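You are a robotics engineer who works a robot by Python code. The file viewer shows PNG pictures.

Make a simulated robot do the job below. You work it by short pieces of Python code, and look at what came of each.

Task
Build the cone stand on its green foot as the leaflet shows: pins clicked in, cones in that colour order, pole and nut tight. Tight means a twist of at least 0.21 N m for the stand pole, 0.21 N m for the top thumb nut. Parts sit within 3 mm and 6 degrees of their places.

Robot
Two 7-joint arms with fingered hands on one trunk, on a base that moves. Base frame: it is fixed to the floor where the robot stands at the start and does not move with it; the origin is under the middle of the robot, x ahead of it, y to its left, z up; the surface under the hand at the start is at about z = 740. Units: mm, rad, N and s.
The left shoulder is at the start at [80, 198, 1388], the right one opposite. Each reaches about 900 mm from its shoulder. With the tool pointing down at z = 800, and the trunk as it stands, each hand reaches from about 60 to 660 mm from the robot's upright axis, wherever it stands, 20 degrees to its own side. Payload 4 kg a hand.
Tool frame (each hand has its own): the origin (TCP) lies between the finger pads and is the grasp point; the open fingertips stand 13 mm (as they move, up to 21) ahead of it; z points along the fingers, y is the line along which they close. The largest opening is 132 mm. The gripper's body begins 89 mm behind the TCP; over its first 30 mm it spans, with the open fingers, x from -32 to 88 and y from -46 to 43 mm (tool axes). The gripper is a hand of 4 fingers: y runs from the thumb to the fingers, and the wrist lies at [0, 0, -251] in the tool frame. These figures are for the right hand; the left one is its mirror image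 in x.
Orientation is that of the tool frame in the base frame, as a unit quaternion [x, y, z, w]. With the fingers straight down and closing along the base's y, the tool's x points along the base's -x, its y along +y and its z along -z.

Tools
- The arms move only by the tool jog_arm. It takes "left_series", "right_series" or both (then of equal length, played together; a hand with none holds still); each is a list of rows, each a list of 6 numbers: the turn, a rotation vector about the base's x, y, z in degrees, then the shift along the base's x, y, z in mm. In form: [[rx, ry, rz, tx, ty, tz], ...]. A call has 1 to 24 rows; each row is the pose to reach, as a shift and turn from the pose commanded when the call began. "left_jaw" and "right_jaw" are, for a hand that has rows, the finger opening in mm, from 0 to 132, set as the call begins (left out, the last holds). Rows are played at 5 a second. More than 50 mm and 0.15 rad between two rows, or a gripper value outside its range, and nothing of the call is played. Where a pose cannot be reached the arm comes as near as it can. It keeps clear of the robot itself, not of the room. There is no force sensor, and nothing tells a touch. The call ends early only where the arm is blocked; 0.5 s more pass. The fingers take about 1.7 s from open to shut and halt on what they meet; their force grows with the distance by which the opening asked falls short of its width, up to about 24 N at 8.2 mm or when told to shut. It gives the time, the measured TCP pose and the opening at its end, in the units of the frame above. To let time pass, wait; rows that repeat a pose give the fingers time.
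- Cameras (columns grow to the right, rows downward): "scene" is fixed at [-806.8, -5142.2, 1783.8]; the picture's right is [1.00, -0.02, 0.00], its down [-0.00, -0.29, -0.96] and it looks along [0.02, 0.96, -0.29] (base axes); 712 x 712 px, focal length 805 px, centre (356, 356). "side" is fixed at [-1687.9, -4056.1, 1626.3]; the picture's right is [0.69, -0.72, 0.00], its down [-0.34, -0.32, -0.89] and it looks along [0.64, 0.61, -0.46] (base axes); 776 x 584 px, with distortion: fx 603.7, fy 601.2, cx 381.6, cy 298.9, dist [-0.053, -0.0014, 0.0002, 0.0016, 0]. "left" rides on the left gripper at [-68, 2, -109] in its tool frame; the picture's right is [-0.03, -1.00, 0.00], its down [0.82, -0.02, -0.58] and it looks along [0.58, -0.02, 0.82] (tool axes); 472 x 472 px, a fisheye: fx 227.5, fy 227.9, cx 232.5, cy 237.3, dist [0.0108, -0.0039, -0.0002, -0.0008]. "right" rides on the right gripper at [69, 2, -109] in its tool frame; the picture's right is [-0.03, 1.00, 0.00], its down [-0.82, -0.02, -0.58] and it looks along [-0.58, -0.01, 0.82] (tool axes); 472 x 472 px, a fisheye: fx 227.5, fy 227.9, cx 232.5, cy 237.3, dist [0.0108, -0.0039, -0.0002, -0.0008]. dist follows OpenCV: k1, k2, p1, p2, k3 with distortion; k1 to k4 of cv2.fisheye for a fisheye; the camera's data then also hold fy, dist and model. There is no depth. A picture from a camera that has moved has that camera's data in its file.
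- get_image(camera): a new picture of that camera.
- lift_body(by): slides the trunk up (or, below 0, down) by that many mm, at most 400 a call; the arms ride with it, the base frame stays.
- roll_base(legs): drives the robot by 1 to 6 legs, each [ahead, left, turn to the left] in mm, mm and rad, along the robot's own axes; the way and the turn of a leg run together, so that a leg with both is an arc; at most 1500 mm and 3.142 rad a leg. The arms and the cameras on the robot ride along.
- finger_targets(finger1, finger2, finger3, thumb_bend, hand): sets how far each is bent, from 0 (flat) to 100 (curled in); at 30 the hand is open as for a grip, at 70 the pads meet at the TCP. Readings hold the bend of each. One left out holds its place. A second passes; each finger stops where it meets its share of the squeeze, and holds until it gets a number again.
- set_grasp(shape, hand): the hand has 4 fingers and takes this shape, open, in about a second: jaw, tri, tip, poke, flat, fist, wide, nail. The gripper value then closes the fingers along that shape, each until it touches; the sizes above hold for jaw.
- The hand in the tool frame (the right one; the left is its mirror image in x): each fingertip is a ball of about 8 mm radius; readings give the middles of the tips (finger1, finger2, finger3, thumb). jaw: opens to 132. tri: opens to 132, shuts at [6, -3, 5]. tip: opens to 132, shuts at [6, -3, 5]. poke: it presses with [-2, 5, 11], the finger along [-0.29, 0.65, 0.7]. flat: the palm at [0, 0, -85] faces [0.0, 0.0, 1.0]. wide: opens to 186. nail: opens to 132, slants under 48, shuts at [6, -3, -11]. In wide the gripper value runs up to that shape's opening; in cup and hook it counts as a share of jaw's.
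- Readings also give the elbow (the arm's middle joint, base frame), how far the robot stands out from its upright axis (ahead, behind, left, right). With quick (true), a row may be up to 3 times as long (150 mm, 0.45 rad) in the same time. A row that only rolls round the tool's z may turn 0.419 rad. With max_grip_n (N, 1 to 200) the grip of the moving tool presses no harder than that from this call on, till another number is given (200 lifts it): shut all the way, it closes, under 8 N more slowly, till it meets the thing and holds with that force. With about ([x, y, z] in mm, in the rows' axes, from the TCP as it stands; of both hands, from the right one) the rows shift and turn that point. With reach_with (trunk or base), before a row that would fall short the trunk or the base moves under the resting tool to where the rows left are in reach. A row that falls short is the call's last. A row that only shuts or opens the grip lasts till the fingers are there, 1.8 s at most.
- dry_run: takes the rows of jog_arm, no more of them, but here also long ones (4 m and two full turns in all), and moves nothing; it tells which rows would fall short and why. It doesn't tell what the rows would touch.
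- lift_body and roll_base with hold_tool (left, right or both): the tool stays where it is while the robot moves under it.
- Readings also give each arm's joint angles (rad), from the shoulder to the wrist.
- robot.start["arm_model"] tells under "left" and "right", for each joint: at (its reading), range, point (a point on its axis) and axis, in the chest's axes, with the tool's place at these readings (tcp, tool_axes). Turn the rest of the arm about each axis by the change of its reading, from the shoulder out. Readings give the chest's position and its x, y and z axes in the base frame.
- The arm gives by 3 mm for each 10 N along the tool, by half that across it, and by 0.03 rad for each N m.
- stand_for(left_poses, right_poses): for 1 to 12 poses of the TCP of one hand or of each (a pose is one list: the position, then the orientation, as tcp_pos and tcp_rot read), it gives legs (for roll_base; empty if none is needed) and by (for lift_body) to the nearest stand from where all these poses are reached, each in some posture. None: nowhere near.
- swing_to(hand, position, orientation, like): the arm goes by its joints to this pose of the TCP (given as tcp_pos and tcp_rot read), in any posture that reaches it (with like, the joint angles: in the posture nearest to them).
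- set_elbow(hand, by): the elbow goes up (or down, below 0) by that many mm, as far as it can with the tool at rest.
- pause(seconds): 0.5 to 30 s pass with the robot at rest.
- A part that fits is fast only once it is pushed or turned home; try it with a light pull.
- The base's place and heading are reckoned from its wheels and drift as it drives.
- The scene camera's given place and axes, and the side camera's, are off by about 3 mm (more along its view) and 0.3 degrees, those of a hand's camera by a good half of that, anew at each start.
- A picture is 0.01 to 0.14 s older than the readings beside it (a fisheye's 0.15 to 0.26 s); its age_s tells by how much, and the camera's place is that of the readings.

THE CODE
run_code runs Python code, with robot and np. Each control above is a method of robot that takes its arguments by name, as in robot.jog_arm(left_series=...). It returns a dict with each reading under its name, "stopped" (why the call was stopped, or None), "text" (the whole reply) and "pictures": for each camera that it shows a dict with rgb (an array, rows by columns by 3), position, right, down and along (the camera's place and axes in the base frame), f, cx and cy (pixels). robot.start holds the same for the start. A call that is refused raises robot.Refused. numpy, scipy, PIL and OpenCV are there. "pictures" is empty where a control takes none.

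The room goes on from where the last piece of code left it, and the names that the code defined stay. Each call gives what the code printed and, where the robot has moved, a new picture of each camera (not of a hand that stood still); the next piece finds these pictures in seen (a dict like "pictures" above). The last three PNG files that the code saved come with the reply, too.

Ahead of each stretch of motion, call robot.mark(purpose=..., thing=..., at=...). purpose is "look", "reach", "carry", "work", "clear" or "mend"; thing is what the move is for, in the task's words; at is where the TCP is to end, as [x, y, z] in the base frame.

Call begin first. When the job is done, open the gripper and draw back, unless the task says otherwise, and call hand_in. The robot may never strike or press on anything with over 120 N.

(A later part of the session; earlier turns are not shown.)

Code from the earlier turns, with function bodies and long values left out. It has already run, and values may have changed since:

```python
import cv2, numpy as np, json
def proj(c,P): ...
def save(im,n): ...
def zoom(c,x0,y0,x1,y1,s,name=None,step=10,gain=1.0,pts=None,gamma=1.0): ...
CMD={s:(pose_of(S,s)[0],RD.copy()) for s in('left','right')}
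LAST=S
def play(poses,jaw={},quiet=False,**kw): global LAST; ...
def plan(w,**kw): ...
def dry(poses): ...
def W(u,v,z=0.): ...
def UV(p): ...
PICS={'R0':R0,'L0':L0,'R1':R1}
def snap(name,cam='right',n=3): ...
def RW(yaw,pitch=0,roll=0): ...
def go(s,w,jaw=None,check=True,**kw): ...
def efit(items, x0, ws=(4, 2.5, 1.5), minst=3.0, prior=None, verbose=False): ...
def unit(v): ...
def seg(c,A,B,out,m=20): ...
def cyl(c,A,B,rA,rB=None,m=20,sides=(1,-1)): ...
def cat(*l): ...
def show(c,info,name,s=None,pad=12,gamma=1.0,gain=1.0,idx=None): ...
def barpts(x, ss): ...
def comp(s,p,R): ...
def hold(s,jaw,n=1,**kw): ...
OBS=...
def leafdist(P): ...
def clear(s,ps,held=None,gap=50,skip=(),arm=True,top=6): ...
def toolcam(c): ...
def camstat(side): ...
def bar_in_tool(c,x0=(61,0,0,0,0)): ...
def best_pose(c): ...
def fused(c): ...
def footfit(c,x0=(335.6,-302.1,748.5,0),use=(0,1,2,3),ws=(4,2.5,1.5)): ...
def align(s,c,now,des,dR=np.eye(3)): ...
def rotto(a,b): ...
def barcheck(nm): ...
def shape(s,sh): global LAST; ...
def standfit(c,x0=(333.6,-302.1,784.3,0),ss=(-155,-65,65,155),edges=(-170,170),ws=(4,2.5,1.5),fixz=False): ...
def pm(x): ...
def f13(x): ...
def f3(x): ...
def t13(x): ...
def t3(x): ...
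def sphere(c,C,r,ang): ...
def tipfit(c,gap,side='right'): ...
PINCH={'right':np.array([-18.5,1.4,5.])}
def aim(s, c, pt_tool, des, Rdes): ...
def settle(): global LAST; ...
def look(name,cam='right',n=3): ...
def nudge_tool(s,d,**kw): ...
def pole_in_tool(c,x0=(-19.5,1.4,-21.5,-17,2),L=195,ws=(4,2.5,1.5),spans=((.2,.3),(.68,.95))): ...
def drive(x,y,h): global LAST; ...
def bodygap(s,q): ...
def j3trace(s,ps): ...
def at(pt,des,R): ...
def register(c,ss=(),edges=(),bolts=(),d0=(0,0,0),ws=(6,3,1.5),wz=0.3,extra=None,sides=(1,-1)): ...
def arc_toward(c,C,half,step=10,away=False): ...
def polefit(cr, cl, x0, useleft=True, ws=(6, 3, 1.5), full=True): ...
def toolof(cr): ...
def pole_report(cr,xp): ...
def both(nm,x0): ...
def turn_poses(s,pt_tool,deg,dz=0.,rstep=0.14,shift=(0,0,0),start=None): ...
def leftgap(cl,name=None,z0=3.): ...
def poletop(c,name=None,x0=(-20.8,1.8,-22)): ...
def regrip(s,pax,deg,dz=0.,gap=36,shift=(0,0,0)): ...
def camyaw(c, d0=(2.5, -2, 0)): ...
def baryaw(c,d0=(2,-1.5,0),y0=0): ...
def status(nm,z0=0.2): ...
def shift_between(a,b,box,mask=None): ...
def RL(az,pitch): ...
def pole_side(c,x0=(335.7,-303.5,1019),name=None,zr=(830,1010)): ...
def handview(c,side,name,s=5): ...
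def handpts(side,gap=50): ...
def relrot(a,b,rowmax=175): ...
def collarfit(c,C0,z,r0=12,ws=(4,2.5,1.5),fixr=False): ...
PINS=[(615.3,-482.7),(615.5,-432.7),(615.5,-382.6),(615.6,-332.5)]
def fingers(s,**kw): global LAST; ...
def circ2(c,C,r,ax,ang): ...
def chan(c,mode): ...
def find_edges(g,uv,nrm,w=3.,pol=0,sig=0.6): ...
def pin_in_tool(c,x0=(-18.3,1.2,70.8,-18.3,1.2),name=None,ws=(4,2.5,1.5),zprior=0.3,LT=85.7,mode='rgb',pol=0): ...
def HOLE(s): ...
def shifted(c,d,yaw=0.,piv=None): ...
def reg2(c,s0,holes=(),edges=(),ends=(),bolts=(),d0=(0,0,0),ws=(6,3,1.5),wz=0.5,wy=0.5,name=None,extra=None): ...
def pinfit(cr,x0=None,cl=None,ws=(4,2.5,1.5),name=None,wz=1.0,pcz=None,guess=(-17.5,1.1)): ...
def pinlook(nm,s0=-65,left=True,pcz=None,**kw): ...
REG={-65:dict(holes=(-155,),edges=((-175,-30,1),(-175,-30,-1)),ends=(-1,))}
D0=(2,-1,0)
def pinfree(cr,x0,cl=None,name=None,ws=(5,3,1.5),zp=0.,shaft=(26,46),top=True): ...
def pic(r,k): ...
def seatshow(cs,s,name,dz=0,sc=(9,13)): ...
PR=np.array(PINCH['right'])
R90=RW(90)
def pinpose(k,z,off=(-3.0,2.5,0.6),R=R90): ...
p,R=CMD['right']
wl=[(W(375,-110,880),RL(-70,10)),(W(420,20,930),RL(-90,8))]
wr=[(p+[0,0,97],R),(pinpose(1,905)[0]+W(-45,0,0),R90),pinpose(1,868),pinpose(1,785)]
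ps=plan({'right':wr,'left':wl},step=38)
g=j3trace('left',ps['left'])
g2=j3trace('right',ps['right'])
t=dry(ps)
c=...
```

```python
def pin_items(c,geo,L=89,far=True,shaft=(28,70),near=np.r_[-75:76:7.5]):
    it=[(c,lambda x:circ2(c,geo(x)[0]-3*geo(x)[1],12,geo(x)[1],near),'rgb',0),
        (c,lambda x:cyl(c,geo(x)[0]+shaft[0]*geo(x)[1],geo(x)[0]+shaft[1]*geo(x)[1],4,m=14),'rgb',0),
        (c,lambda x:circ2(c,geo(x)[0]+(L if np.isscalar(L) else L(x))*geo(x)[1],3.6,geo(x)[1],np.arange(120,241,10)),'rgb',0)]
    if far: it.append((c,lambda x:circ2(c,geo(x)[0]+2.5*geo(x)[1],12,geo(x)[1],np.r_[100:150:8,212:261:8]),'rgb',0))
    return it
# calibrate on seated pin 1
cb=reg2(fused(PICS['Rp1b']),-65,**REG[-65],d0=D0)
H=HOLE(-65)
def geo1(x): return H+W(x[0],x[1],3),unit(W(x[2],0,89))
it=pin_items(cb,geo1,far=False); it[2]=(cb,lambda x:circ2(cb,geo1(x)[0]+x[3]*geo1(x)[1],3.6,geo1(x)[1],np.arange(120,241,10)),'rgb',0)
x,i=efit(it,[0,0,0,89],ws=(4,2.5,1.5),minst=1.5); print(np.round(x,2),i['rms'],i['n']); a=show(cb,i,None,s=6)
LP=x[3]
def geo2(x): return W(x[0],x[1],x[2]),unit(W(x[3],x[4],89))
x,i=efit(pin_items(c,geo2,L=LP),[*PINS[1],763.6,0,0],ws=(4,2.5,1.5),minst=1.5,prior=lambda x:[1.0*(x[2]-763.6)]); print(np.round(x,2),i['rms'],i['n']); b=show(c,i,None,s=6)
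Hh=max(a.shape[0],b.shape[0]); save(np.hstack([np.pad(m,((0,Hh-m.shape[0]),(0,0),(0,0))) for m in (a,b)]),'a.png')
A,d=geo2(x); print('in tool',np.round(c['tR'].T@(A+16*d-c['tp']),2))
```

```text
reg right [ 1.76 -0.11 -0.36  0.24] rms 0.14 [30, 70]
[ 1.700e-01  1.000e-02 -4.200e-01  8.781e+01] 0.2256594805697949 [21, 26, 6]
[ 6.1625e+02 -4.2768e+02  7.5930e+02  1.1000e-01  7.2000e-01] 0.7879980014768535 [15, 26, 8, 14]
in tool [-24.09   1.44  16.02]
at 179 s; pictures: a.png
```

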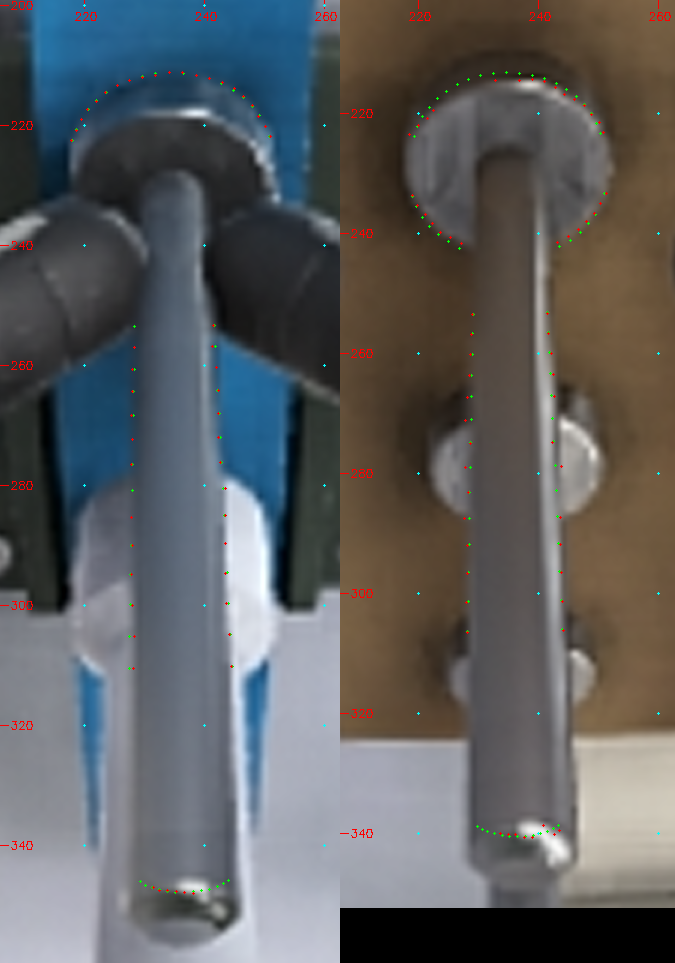

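```python
it=pin_items(cb,geo1,far=False); it[2]=(cb,lambda x:circ2(cb,geo1(x)[0]+x[3]*geo1(x)[1],3.6,geo1(x)[1],np.arange(120,241,10)),'rgb',0)
it.append((cb,lambda x:circ2(cb,geo1(x)[0]+x[4]*geo1(x)[1],x[5],geo1(x)[1],np.r_[-85:-9:7.5,55:86:7.5]),None,1))
x,i=efit(it,[0,0,0,93,4,11],ws=(2.5,2,1.5),minst=1.5); print(np.round(x,2),i['rms'],i['n']); a=show(cb,i,None,s=6)
LP=x[3]
it=pin_items(c,geo2,L=LP,far=False)[1:]
it.append((c,lambda x:circ2(c,geo2(x)[0]+x[5]*geo2(x)[1],x[6],geo2(x)[1],np.r_[-150:151:7.5]),'rgb',0))
x,i=efit(it,[616.2,-432.2,763.6,0,0,3.5,12],ws=(3,2,1.5),minst=1.5,prior=lambda x:[3*(x[2]-763.6),1*(x[5]-3.5),.3*x[4]]); print(np.round(x,2).tolist(),i['rms'],i['n']); b=show(c,i,None,s=6)
Hh=max(a.shape[0],b.shape[0]); save(np.hstack([np.pad(m,((0,Hh-m.shape[0]),(0,0),(0,0))) for m in (a,b)]),'a.png')
A,d=geo2(x); print('in tool',np.round(c['tR'].T@(A+16*d-c['tp']),2))
```

```text
[ 2.000e-01  1.000e-02 -4.300e-01  9.206e+01  4.930e+00  1.093e+01] 0.3273190891113117 [21, 26, 13, 15]
[616.11, -432.56, 763.54, 0.06, -1.98, 3.53, 11.95] 0.3757627605689215 [27, 12, 41]
in tool [-18.71   1.57  11.79]
at 179 s; pictures: a.png
```

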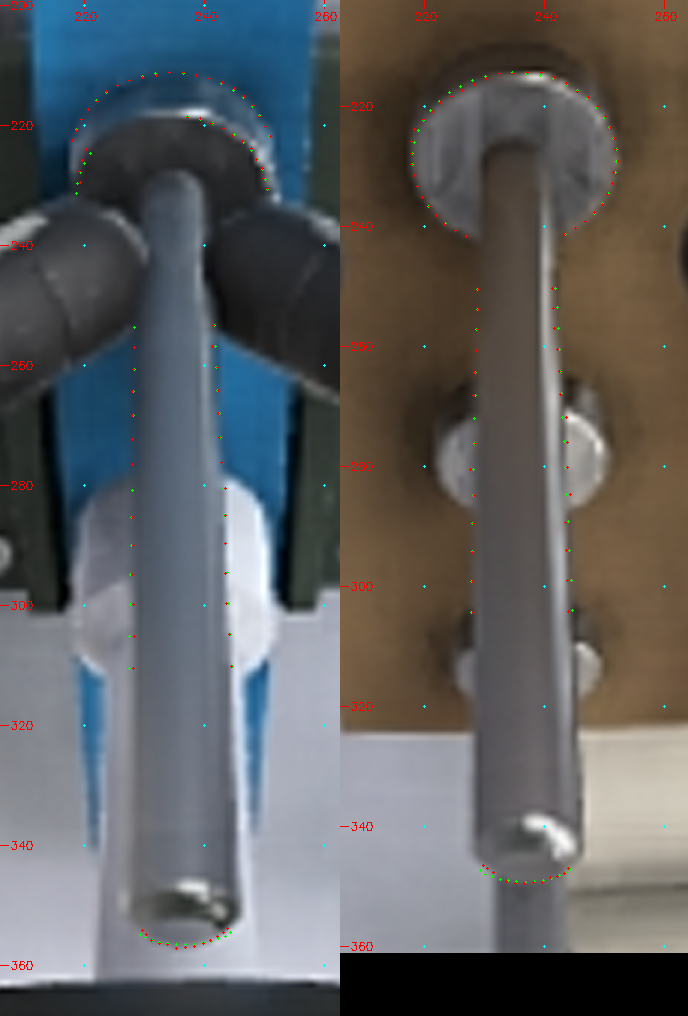

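```python
now=c['tp']+c['tR']@PR
tg=align('right',c,now,W(616.1,-432.3,778.7),R90@c['tR'].T)
r=go('right',[tg],check=False)
fingers('right',finger2=72,finger3=72)
c=fused(snap('Rp2b')); print(np.round(UV(c['tp']+c['tR']@PR),2))
p,R=CMD['right']
robot.mark(purpose='carry',thing='pin 2 to the outer left hole of the blue bar',at=[float(x) for x in at(PR,HOLE(155)+[0,0,19],R90)[0]])
r=play({'right':[(p+[0,0,8],R),(p+[0,0,24],R)]})
c=look('Rp2c'); print(LAST['right_fingertips'],np.round(UV(c['tp']+c['tR']@PR),2))
save(np.hstack([zoom(PICS[k],195,195,275,372,5,gamma=0.8) for k in('Rp2b','Rp2c')]),'a.png')
```

```text
t 180.2 stopped None {}
right p [ 684.3 -337.3  782.5] err [ 2.1 -2.8 -0.5] rot err deg [-0.05  0.06 -0.02] gap 34.7 q [0.103, 0.529, 0.222, 0.461, 2.731, 1.433, -0.522] elbow [410.5, -355.4, 1175.8]
chest [76.2, -190.4, 1420.2] base [75.2, -193.0, 0.173]
UV [ 615.3 -451.   782.5] tips [[17.6, 26.2, 5.0], [-18.0, 26.7, 4.7], [-17.7, -25.5, 5.9], [19.0, -26.3, 6.2]] bend [59.0, 59.0, 59.0, 60.0]
t 181.2 tips [[17.6, 26.2, 5.0], [-18.1, 10.3, 4.1], [-17.9, -10.1, 4.9], [19.0, -26.3, 6.2]] [59.0, 69.0, 69.0, 60.0] None
[ 614.74 -432.22  778.41]
t 182.2 stopped None {}
right p [ 684.1 -337.8  806.3] err [ 1.9 -3.3 -0.7] rot err deg [-0.05  0.06 -0.02] gap 37.4 q [0.103, 0.422, 0.354, 0.536, 2.681, 1.562, -0.571] elbow [396.6, -356.5, 1171.3]
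chest [76.2, -190.5, 1420.2] base [75.2, -193.0, 0.173]
[[17.6, 26.2, 5.0], [-18.1, 8.6, 4.9], [-17.9, -10.1, 4.9], [19.0, -26.3, 6.2]] [ 614.03 -432.62  801.89]
at 183 s; pictures: scene, right, side, a.png
```

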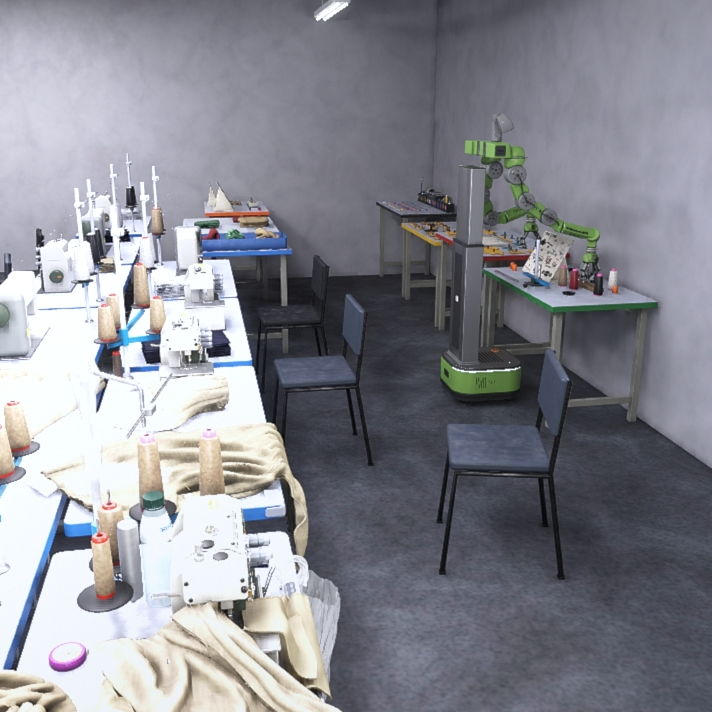

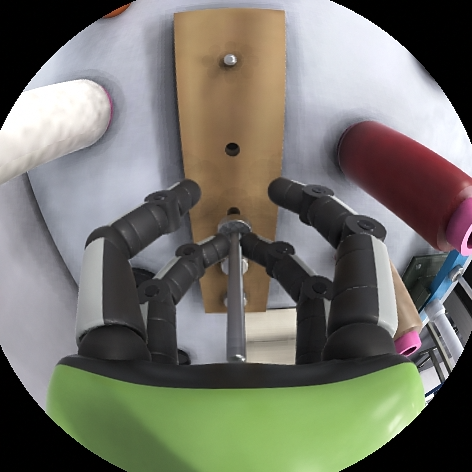

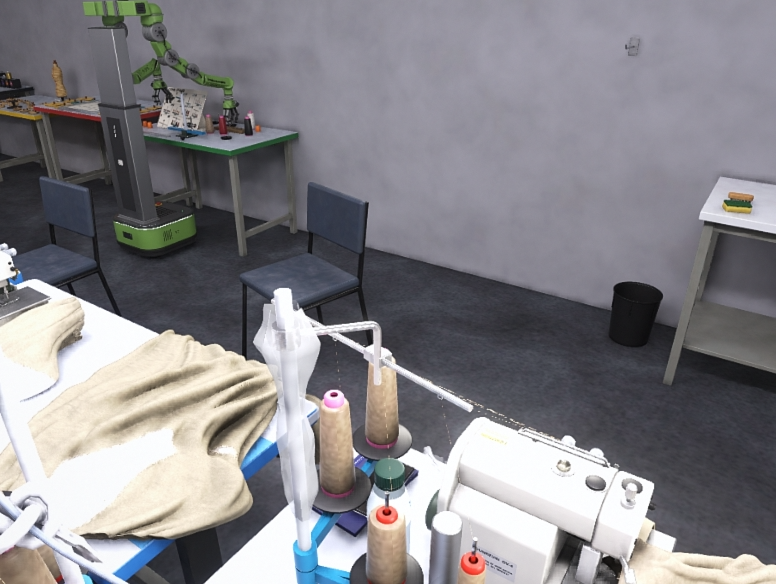

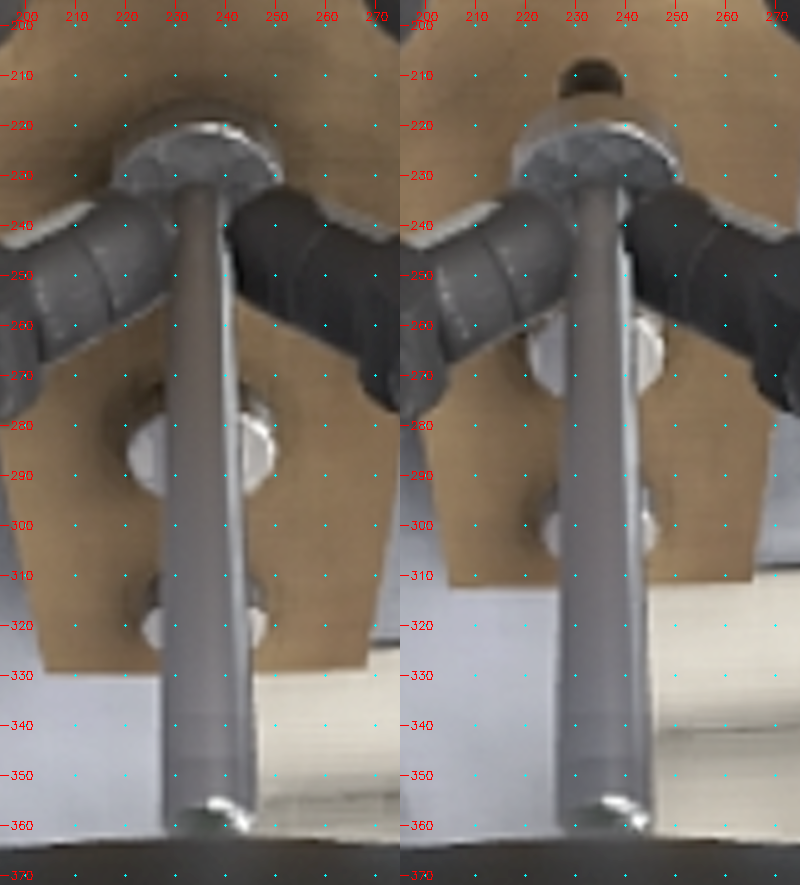

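```python
OBS.pop('pin2',None)
HELDPIN=np.array([(-18.5,1.4,z,4) for z in range(-70,37,8)]+[(-18.5,1.4,20,12)],float)
p,R=CMD['right']; u0=UV(p)
end=at(PR,HOLE(155)+W(2,-1,41),R90); end=(end[0]+W(-1.5,2.5,0),R90)
wr=[(W(u0[0]-5,u0[1],915),R90),(W(560,-435,935),R90),(W(450,-385,935),R90),(W(446,-215,925),R90),(end[0]+W(8,0,40),R90),end]
ps=plan({'right':wr},step=40,rnd=30)
g=j3trace('right',ps['right']); clear('right',ps['right'],held=HELDPIN,gap=36,top=9); t=dry(ps); print(t[:60])
```

```text
right body gap [158, 143, 127, 96, 64, 36, 16, 28, 45, 58, 69, 79, 87, 94, 97, 98]
rows 16 clear: [('hand/red', 6, 0), ('held/tan', 28, 7), ('held/pin3', 28, 0), ('hand/pole', 29, 9), ('held/table', 36, 0), ('hand/pin3', 38, 1), ('hand/leaf', 40, 10), ('hand/white', 47, 0), ('hand/tan', 48, 0)]
qmin [-0.82 -0.56  0.45  0.59  2.34  1.66 -0.83  0.01] qmax [0.1  0.35 1.11 1.28 2.64 2.25 0.2  0.02] end [-0.82 -0.43  0.74  1.26  2.53  1.91  0.2   0.01]
every row is in reach
right fingertips at the last pose, as 
at 183 s; pictures: scene, side
```

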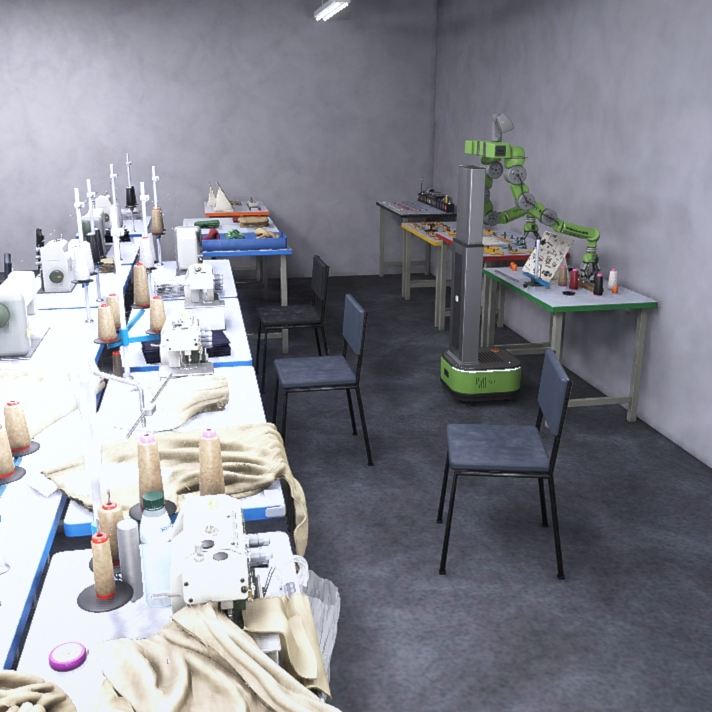

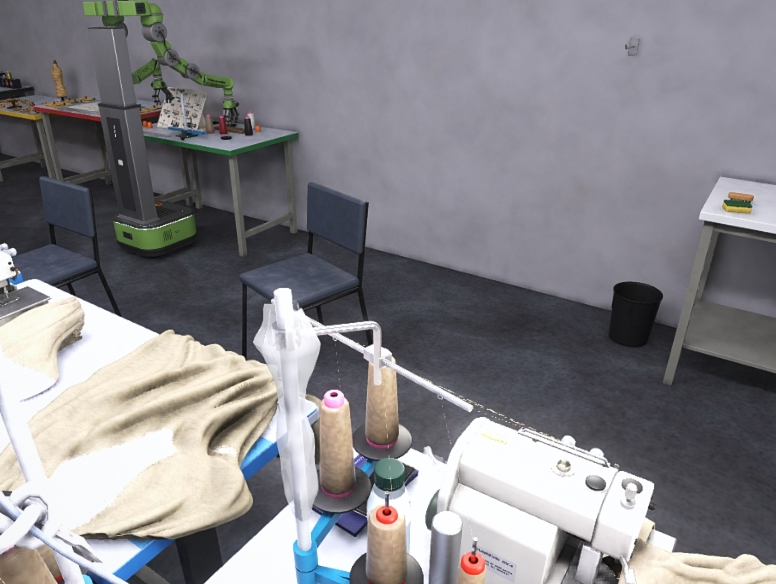

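```python
r=play(ps)
c=look('Rp2d'); print(LAST['right_fingertips'],np.round(UV(c['tp']+c['tR']@PR),2))
save(cv2.resize(c['rgb'],None,fx=2,fy=2,interpolation=cv2.INTER_CUBIC),'a.png')
cl=fused(snap('Lp2d','left')); m=proj(cl,HOLE(155)); zoom(cl,m[0]-40,m[1]-30,m[0]+40,m[1]+50,11,'b.png',gamma=0.8);
```

```text
t 186.5 stopped None {}
right p [ 362.2 -104.6  830.8] err [ 0.7 -1.7  0.5] rot err deg [ 0.    0.   -0.27] gap 37.4 q [-0.815, -0.412, 0.693, 1.3, 2.517, 1.927, 0.194] elbow [195.6, -358.5, 1114.1]
chest [74.4, -190.4, 1419.7] base [75.2, -193.0, 0.173]
[[17.6, 26.2, 5.0], [-18.1, 8.6, 4.9], [-17.9, -10.1, 4.9], [19.0, -26.3, 6.2]] [ 337.43 -147.43  825.69]
at 187 s; pictures: scene, right, side, a.png, b.png
```

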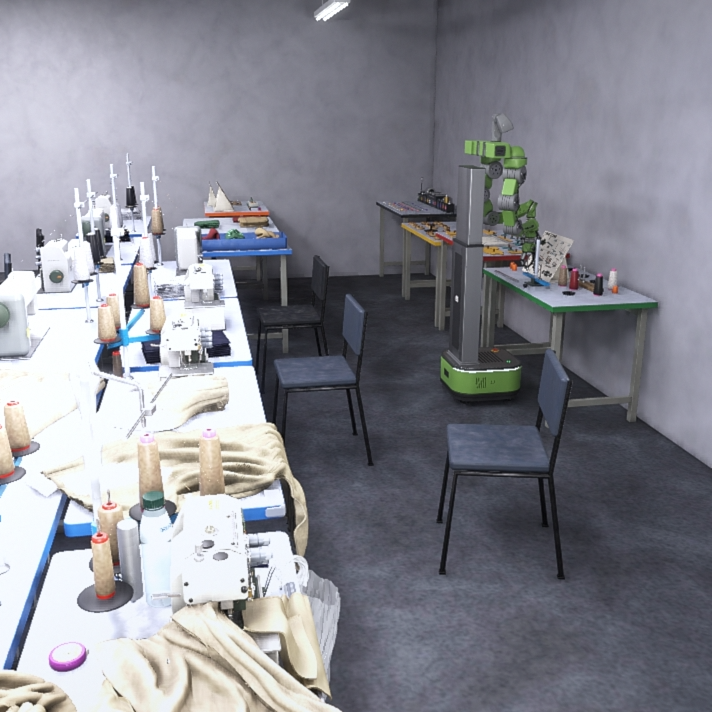

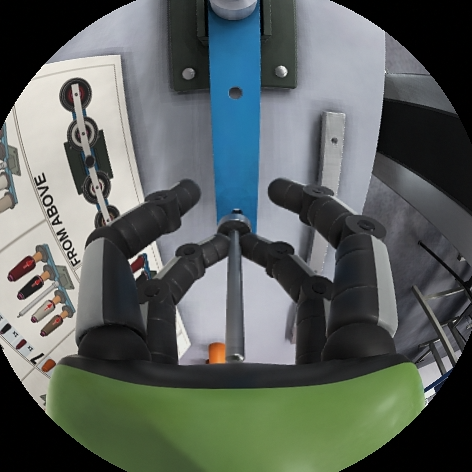

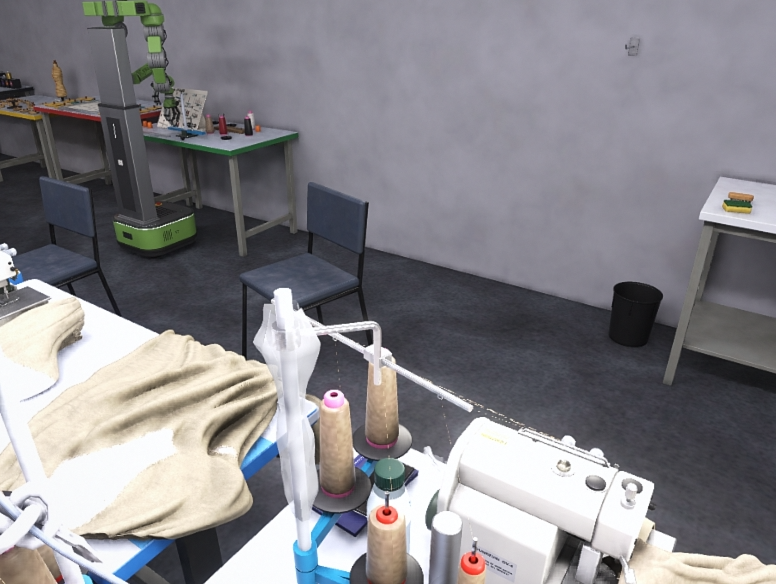

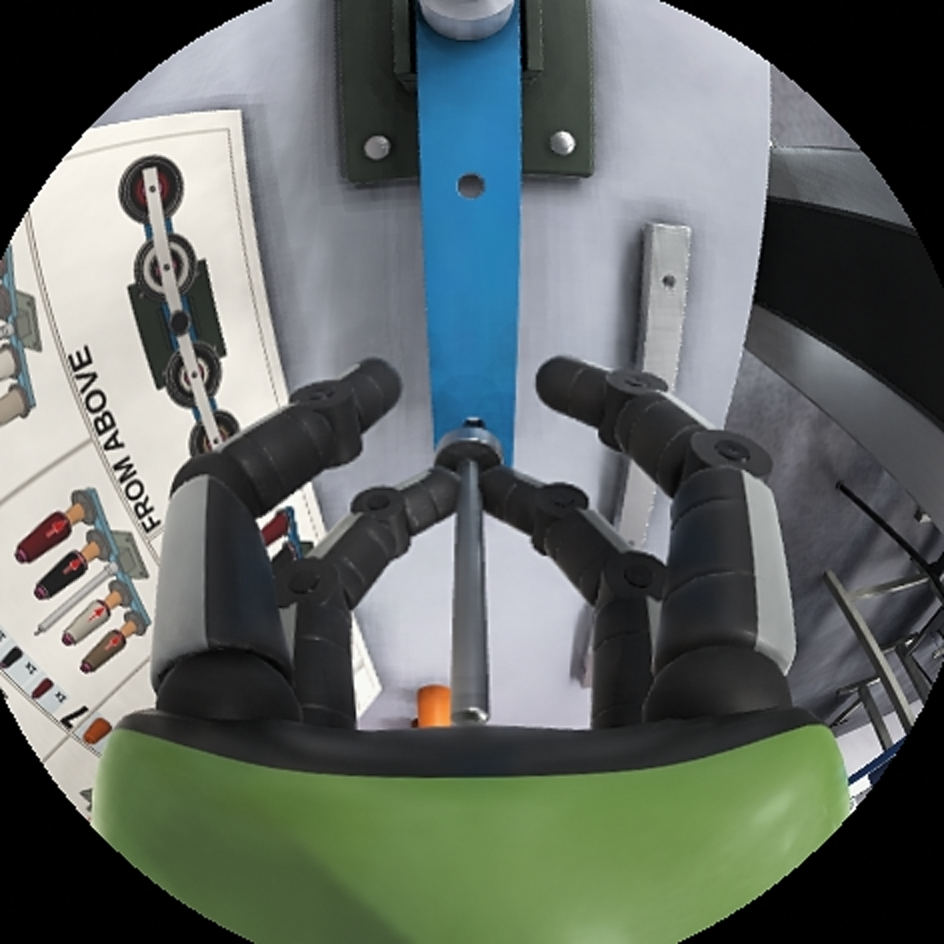

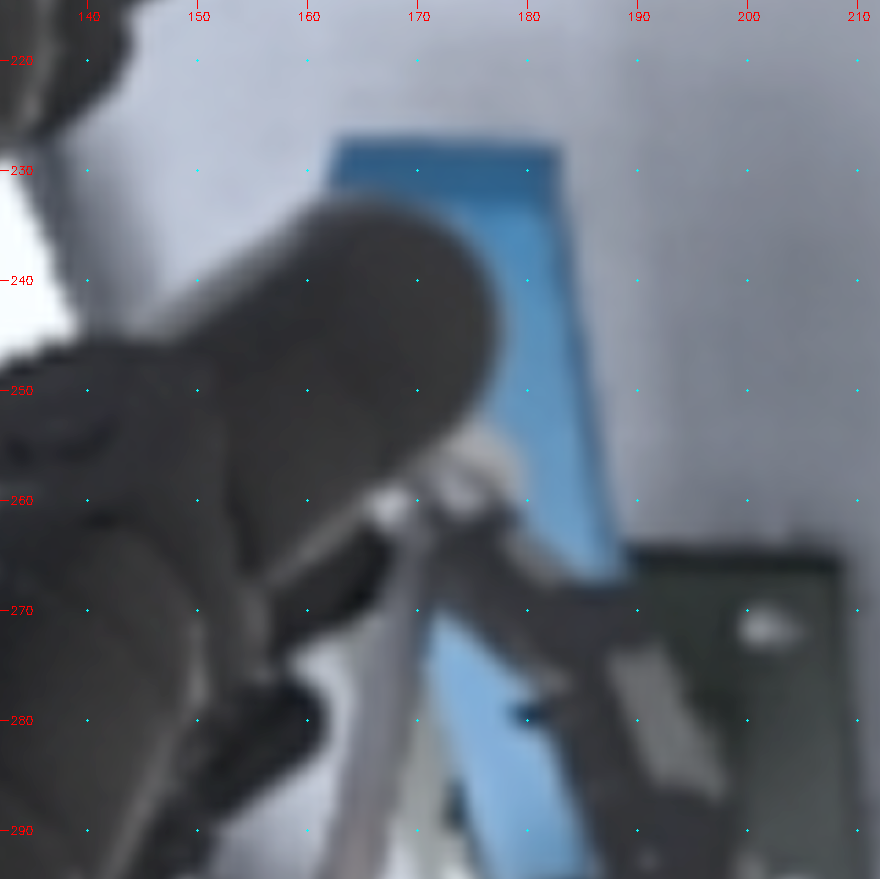

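```python
REG[155]=dict(holes=(65,),edges=((30,158,1),(30,158,-1)))
def heldfit(cr,name=None,z0=20.6,wz=0.4,wx=0.4,ws=(2.5,2,1.5),x0=None):
    t=toolcam(cr)
    def geo(x): return np.array(x[:3]),unit([x[3],x[4],-89.])
    it=[(t,lambda x:circ2(t,geo(x)[0]-3*geo(x)[1],12,geo(x)[1],np.r_[-80:-20:6,24:81:6]),'rgb',0),
        (t,lambda x:cyl(t,geo(x)[0]+30*geo(x)[1],geo(x)[0]+75*geo(x)[1],4,m=16),'rgb',0),
        (t,lambda x:circ2(t,geo(x)[0]+4.93*geo(x)[1],10.93,geo(x)[1],np.r_[-85:-9:7.5,55:86:7.5]),None,1),
        (t,lambda x:circ2(t,geo(x)[0]+92.06*geo(x)[1],TOPR,geo(x)[1],np.arange(-40,41,10)),None,-1)]
    def pr(x):
        A,d=geo(x); G=A+d*(5-A[2])/d[2]; return [wz*(A[2]-z0),wx*(G[0]+18.5),0.1*x[3]]
    x,i=efit(it,[-18.6,1.3,z0,0,0] if x0 is None else x0,ws=ws,minst=1.5,prior=pr); A,d=geo(x)
    Aw=cr['tp']+cr['tR']@A; dw=cr['tR']@d
    print('held: tool',np.round(x,2).tolist(),'tip',np.round(UV(Aw-15*dw),2),'tilt',np.round(np.degrees(UV(dw)[:2]),2),'rms',round(i['rms'],2),i['n'])
    if name: show(t,i,name,s=6)
    return Aw,dw,x
TOPR=3.9
for k in('Rp1a','Rp1b'):
    q=reg2(fused(PICS[k]),-65,**REG[-65],d0=D0); a=q['tR'].T@(HOLE(-65)+[0,0,3]-q['tp']); print(k,'true in tool',np.round(a,2))
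    heldfit(q,z0=a[2],wx=0,x0=[*a,0,0],name='b.png')
cr=reg2(c,155,**REG[155],d0=D0,name='c.png'); A,d,xh=heldfit(cr,'a.png'); print('hole',np.round(UV(HOLE(155)),2))
```

```text
reg right [ 1.71 -0.98 -0.9   0.26] rms 0.17 [30, 70]
Rp1a true in tool [-19.29   1.62  21.85]
held: tool [-19.57, 1.35, 22.62, -1.31, 0.32] tip [ 332.73 -366.97  771.54] tilt [-0.35  0.63] rms 0.3 [17, 27, 14, 2]
reg right [ 1.76 -0.11 -0.36  0.24] rms 0.14 [30, 70]
Rp1b true in tool [-18.51   1.38  25.12]
held: tool [-18.88, 1.18, 26.07, -2.08, 0.39] tip [ 332.65 -367.03  771.36] tilt [-0.33  1.17] rms 0.27 [20, 30, 15, 2]
reg right [-0.3  -0.1  -0.63  0.27] rms 0.11 [30, 64]
held: tool [-16.73, 0.78, 20.0, -1.08, -0.1] tip [ 338.31 -149.3   796.33] tilt [0.09 0.7 ] rms 0.42 [18, 32, 16, 7]
hole [ 336.21 -147.12  784.3 ]
at 187 s; pictures: b.png, c.png, a.png
```

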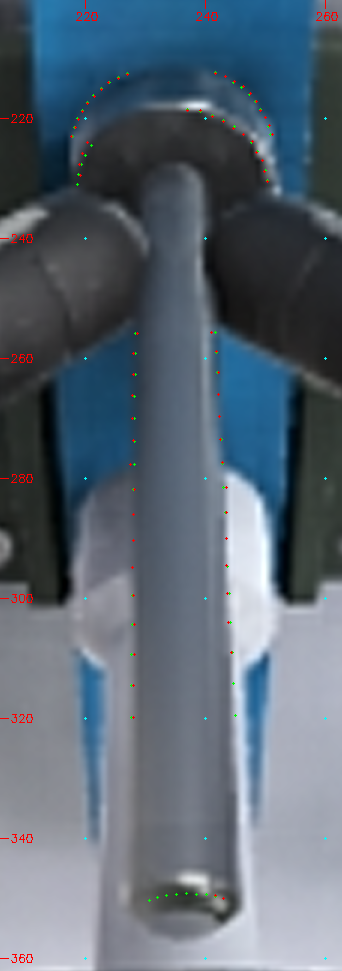

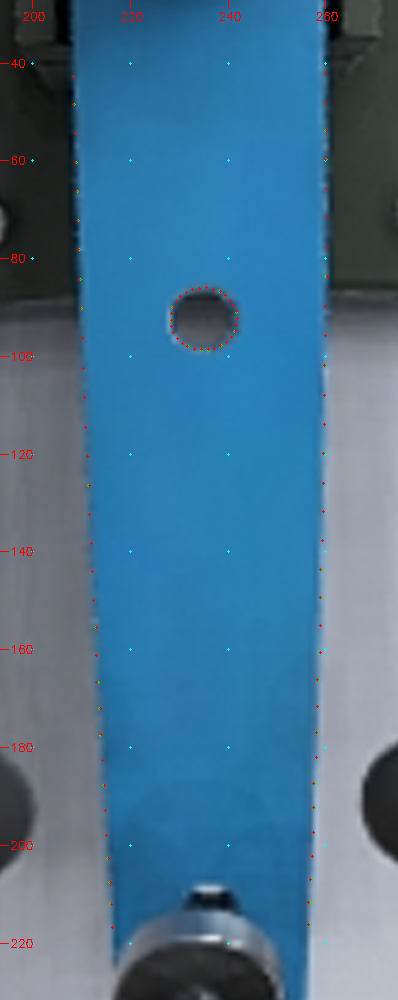

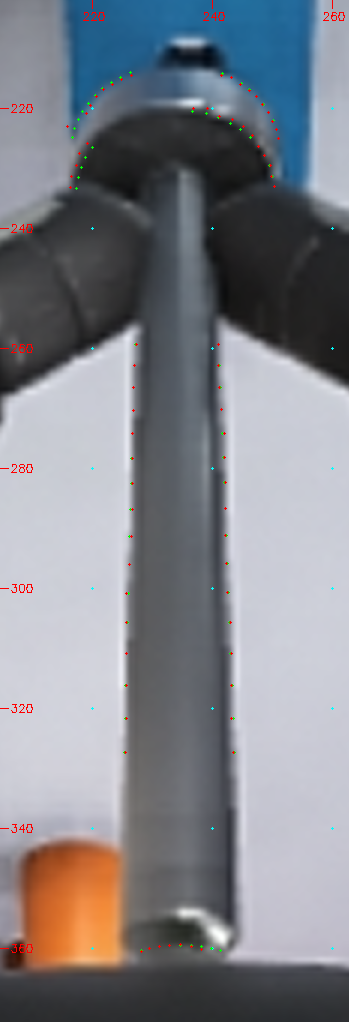

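```python
ks=('Rp1a','Rp2b','Rp2c','Rp2d')
save(np.vstack([np.hstack([zoom(PICS[k],212,204,256,250,7,gamma=0.7) for k in ks]),np.hstack([zoom(PICS[k],212,335,256,368,7,gamma=0.7) for k in ks])]),'a.png')
for k in ks[1:]:
    q=fused(PICS[k]); print(k); heldfit(q,wx=0.1,wz=0.1,x0=[-17.5,1,20.5,0,0])
```

```text
Rp2b
held: tool [-19.62, 1.09, 23.19, -0.56, 0.2] tip [ 615.1  -431.21  745.23] tilt [-0.16  0.4 ] rms 0.38 [16, 31, 12, 6]
Rp2c
held: tool [-17.42, 1.18, 19.67, -0.37, -0.07] tip [ 614.25 -433.76  772.22] tilt [0.03 0.25] rms 0.32 [19, 31, 13, 5]
Rp2d
held: tool [-16.59, 0.77, 19.71, -0.64, -0.07] tip [ 338.03 -149.46  795.98] tilt [0.07 0.42] rms 0.4 [18, 32, 15, 7]
at 187 s; pictures: a.png
```

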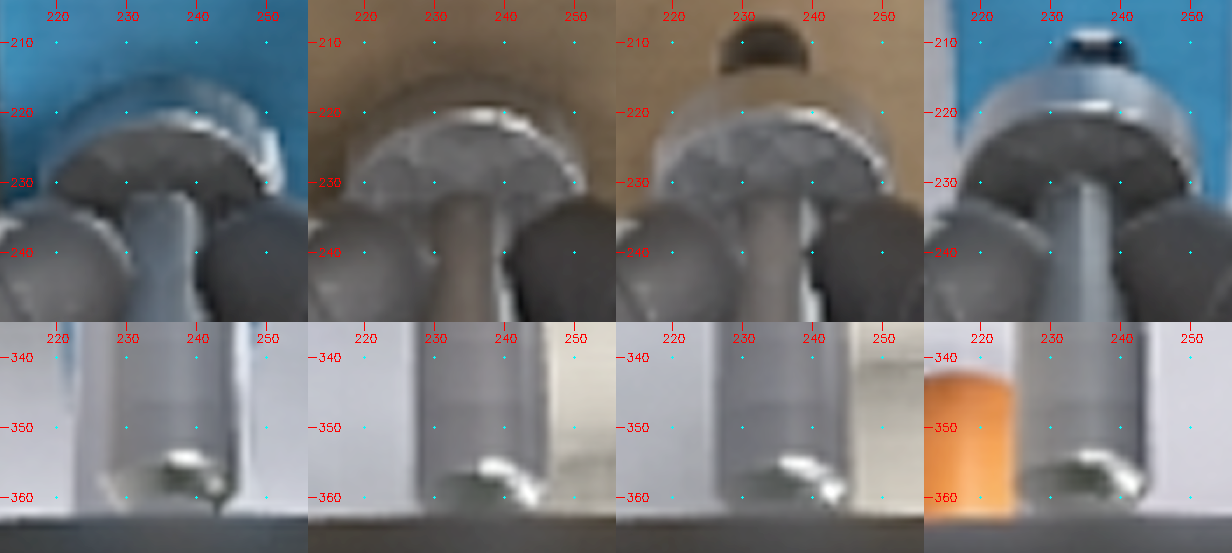

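```python
p,R=CMD['right']; dl=W(-1.9,2.2,0)
r=play({'right':[(p+dl+[0,0,-5],R),(p+dl+[0,0,-10],R),(p+dl+[0,0,-17],R)]})
c=look('Rp2e'); cr=reg2(c,155,**REG[155],d0=(0,0,0)); A,d,xh=heldfit(cr,x0=xh)
print(LAST['right_fingertips'],'pinch',np.round(UV(cr['tp']+cr['tR']@PR),2))
save(np.hstack([zoom(PICS[k],200,180,270,368,5,gamma=0.7) for k in('Rp2d','Rp2e')]),'a.png')
```

```text
t 188.1 stopped None {}
right p [ 361.4 -101.6  815.2] err [ 2.2 -0.5  1.9] rot err deg [ 0.09 -0.07 -0.18] gap 37.4 q [-0.824, -0.382, 0.649, 1.272, 2.55, 1.864, 0.232] elbow [194.3, -360.8, 1111.7]
chest [74.1, -190.3, 1419.8] base [75.2, -193.0, 0.173]
reg right [ 0.56 -0.2  -0.11  0.25] rms 0.13 [30, 64]
held: tool [-17.31, 1.02, 21.5, -2.7, -0.6] tip [ 336.34 -146.    778.91] tilt [0.37 1.63] rms 0.27 [20, 32, 16, 7]
[[17.6, 26.2, 5.0], [-18.1, 8.6, 4.9], [-17.5, -9.2, 4.8], [19.0, -26.3, 6.2]] pinch [ 336.06 -144.42  810.41]
at 189 s; pictures: scene, right, side, a.png
```

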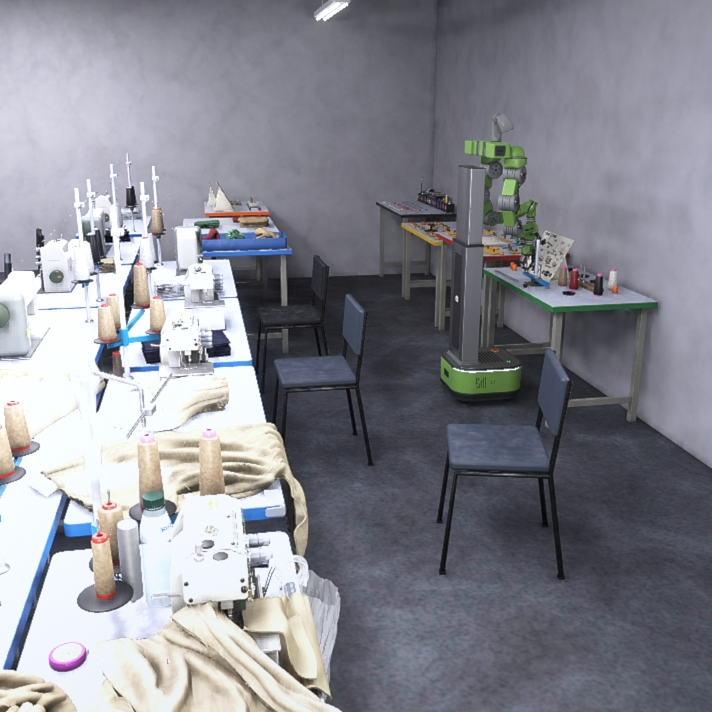

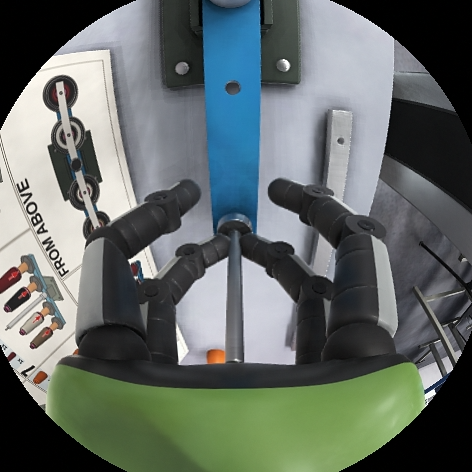

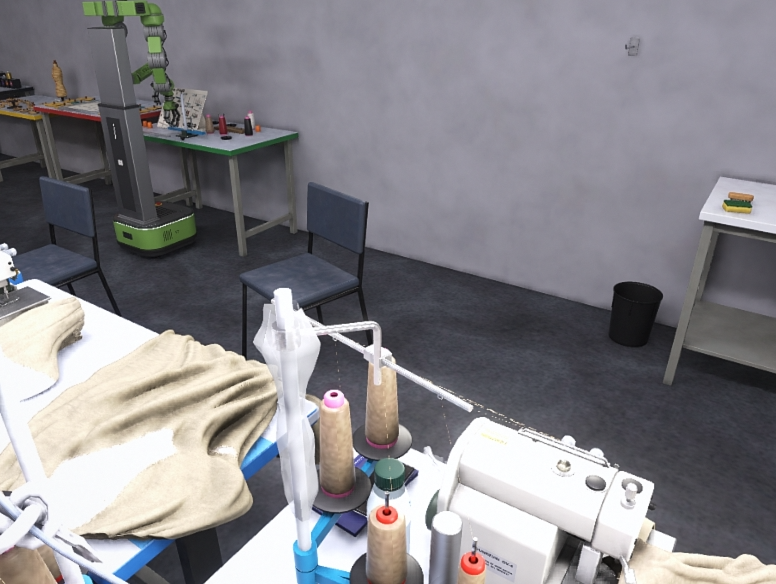

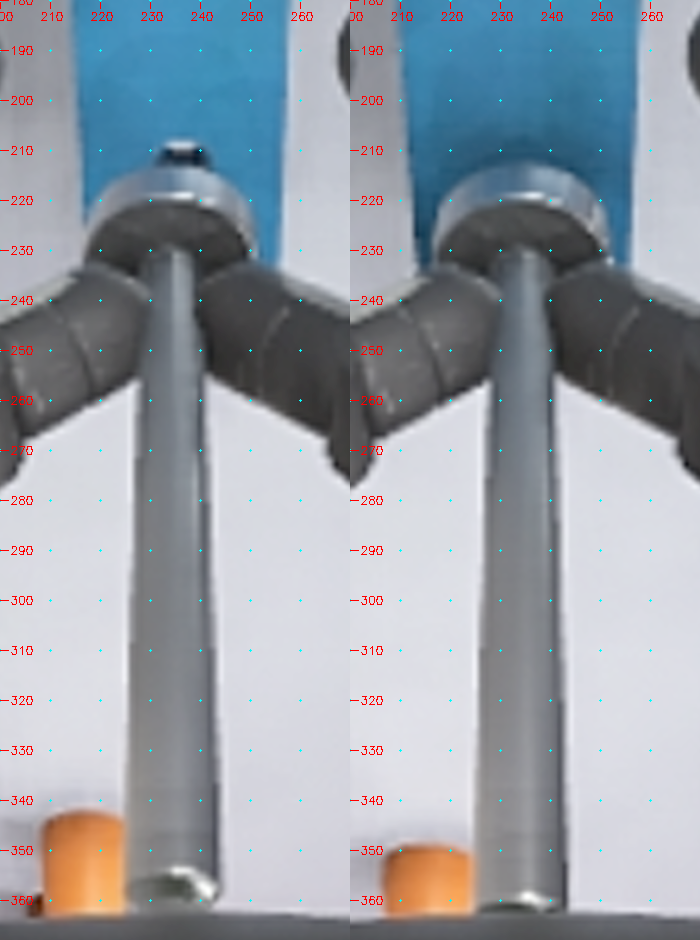

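```python
p,R=CMD['right']; dl=W(0,-1.6,0)
robot.mark(purpose='work',thing='press pin 2 home',at=[float(x) for x in p+[0,0,-9]])
r=play({'right':[(p+dl+[0,0,-5],R),(p+dl+[0,0,-11],R),(p+dl+[0,0,-17],R)]})
c=look('Rp2f'); cr=reg2(c,155,**REG[155],d0=(0,0,0))
print(LAST['right_fingertips'],'pinch',np.round(UV(cr['tp']+cr['tR']@PR),2),'zerr',c['tp'][2]-CMD['right'][0][2])
def seat1(cr,s,name,dz=0,k=10):
    H=HOLE(s)+[0,0,dz]
    pts=np.vstack([circ2(cr,H,12,[0,0,1],np.arange(-90,91,10))[0],circ2(cr,H+[0,0,7.93],10.93,[0,0,1],np.arange(0,360,10))[0],cyl(cr,H+[0,0,8],H+[0,0,90],4,m=16)[0],circ2(cr,H+[0,0,95.06],3.6,[0,0,1],np.arange(90,271,20))[0]])
    m=proj(cr,H+[0,0,10]); a=zoom(cr,m[0]-28,m[1]-28,m[0]+28,m[1]+42,k,pts=pts,gamma=0.7,step=20); b=zoom(cr,m[0]-28,298,m[0]+28,368,k,pts=pts,gamma=0.7,step=20)
    n=min(len(a),len(b)); save(np.hstack([a[:n],b[:n]]),name)
seat1(cr,155,'a.png')
```

```text
t 189.6 stopped None {}
right p [ 361.3 -103.3  804. ] err [ 1.8 -0.6  7.7] rot err deg [ 0.59 -0.19 -0.18] gap 37.4 q [-0.815, -0.37, 0.62, 1.26, 2.58, 1.81, 0.248] elbow [194.9, -358.2, 1110.3]
chest [73.7, -190.8, 1420.2] base [75.2, -193.0, 0.173]
reg right [ 1.15  0.26 -0.66  0.12] rms 0.17 [30, 64]
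[[17.6, 26.2, 5.0], [-17.8, 9.9, 3.1], [-17.7, -7.9, 3.5], [19.0, -26.3, 6.2]] pinch [ 336.97 -145.42  799.71] zerr 7.5659198285515
at 190 s; pictures: scene, right, side, a.png
```

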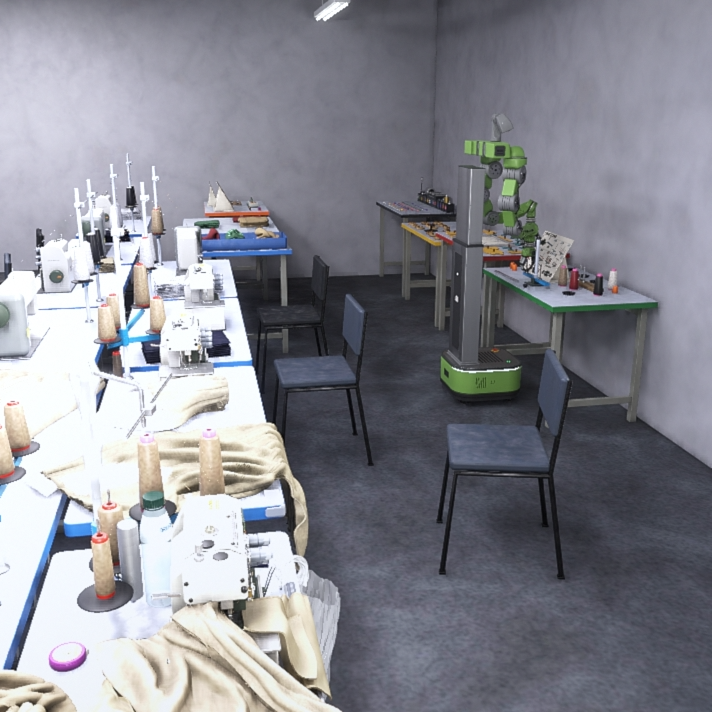

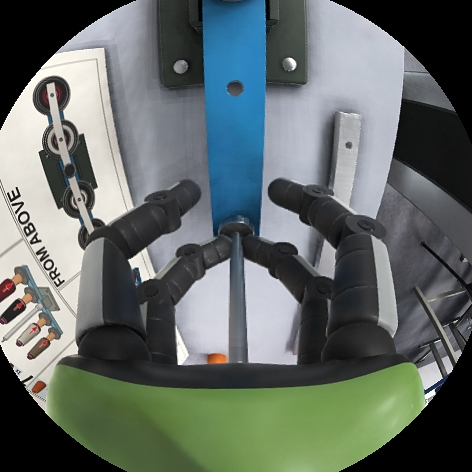

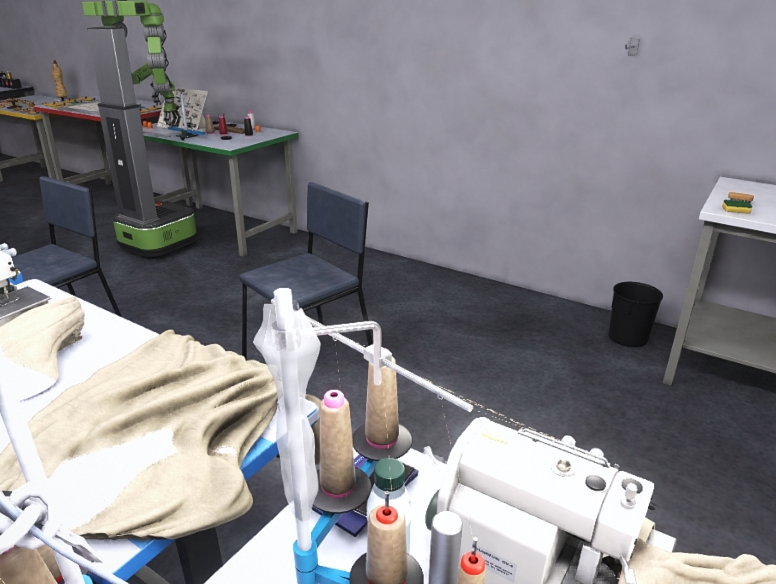

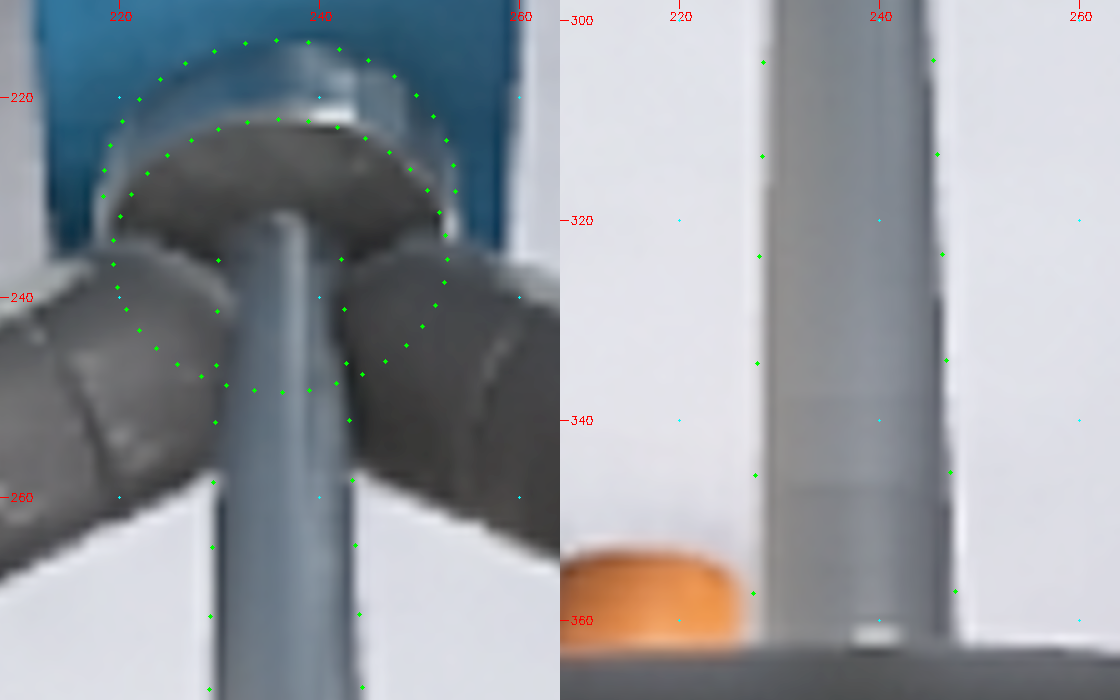

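```python
p,R=CMD['right']; dl=W(0,-0.8,0)
robot.mark(purpose='work',thing='light pull on pin 2',at=[float(x) for x in p+[0,0,11]])
r=play({'right':[(p+dl+[0,0,7],R),(p+dl+[0,0,12.5],R)]})
c=look('Rp2g'); cr=reg2(c,155,**REG[155],d0=(0,0,0))
print(LAST['right_fingertips'],'pinch',np.round(UV(cr['tp']+cr['tR']@PR),2),'zerr',c['tp'][2]-CMD['right'][0][2])
seat1(cr,155,'a.png')
```

```text
t 190.9 stopped None {}
right p [ 361.5 -104.   808.2] err [ 1.9 -0.6 -0.6] rot err deg [-0.09  0.07 -0.18] gap 37.4 q [-0.817, -0.379, 0.635, 1.267, 2.559, 1.843, 0.236] elbow [192.2, -359.5, 1112.5]
chest [75.0, -188.8, 1420.9] base [75.3, -192.9, 0.173]
reg right [ 0.37 -0.75 -0.69  0.19] rms 0.17 [30, 64]
[[17.6, 26.2, 5.0], [-18.4, 10.2, 5.9], [-17.6, -9.1, 4.6], [19.0, -26.3, 6.2]] pinch [ 336.31 -146.41  804.12] zerr -0.36079851836893795
at 191 s; pictures: scene, right, side, a.png
```

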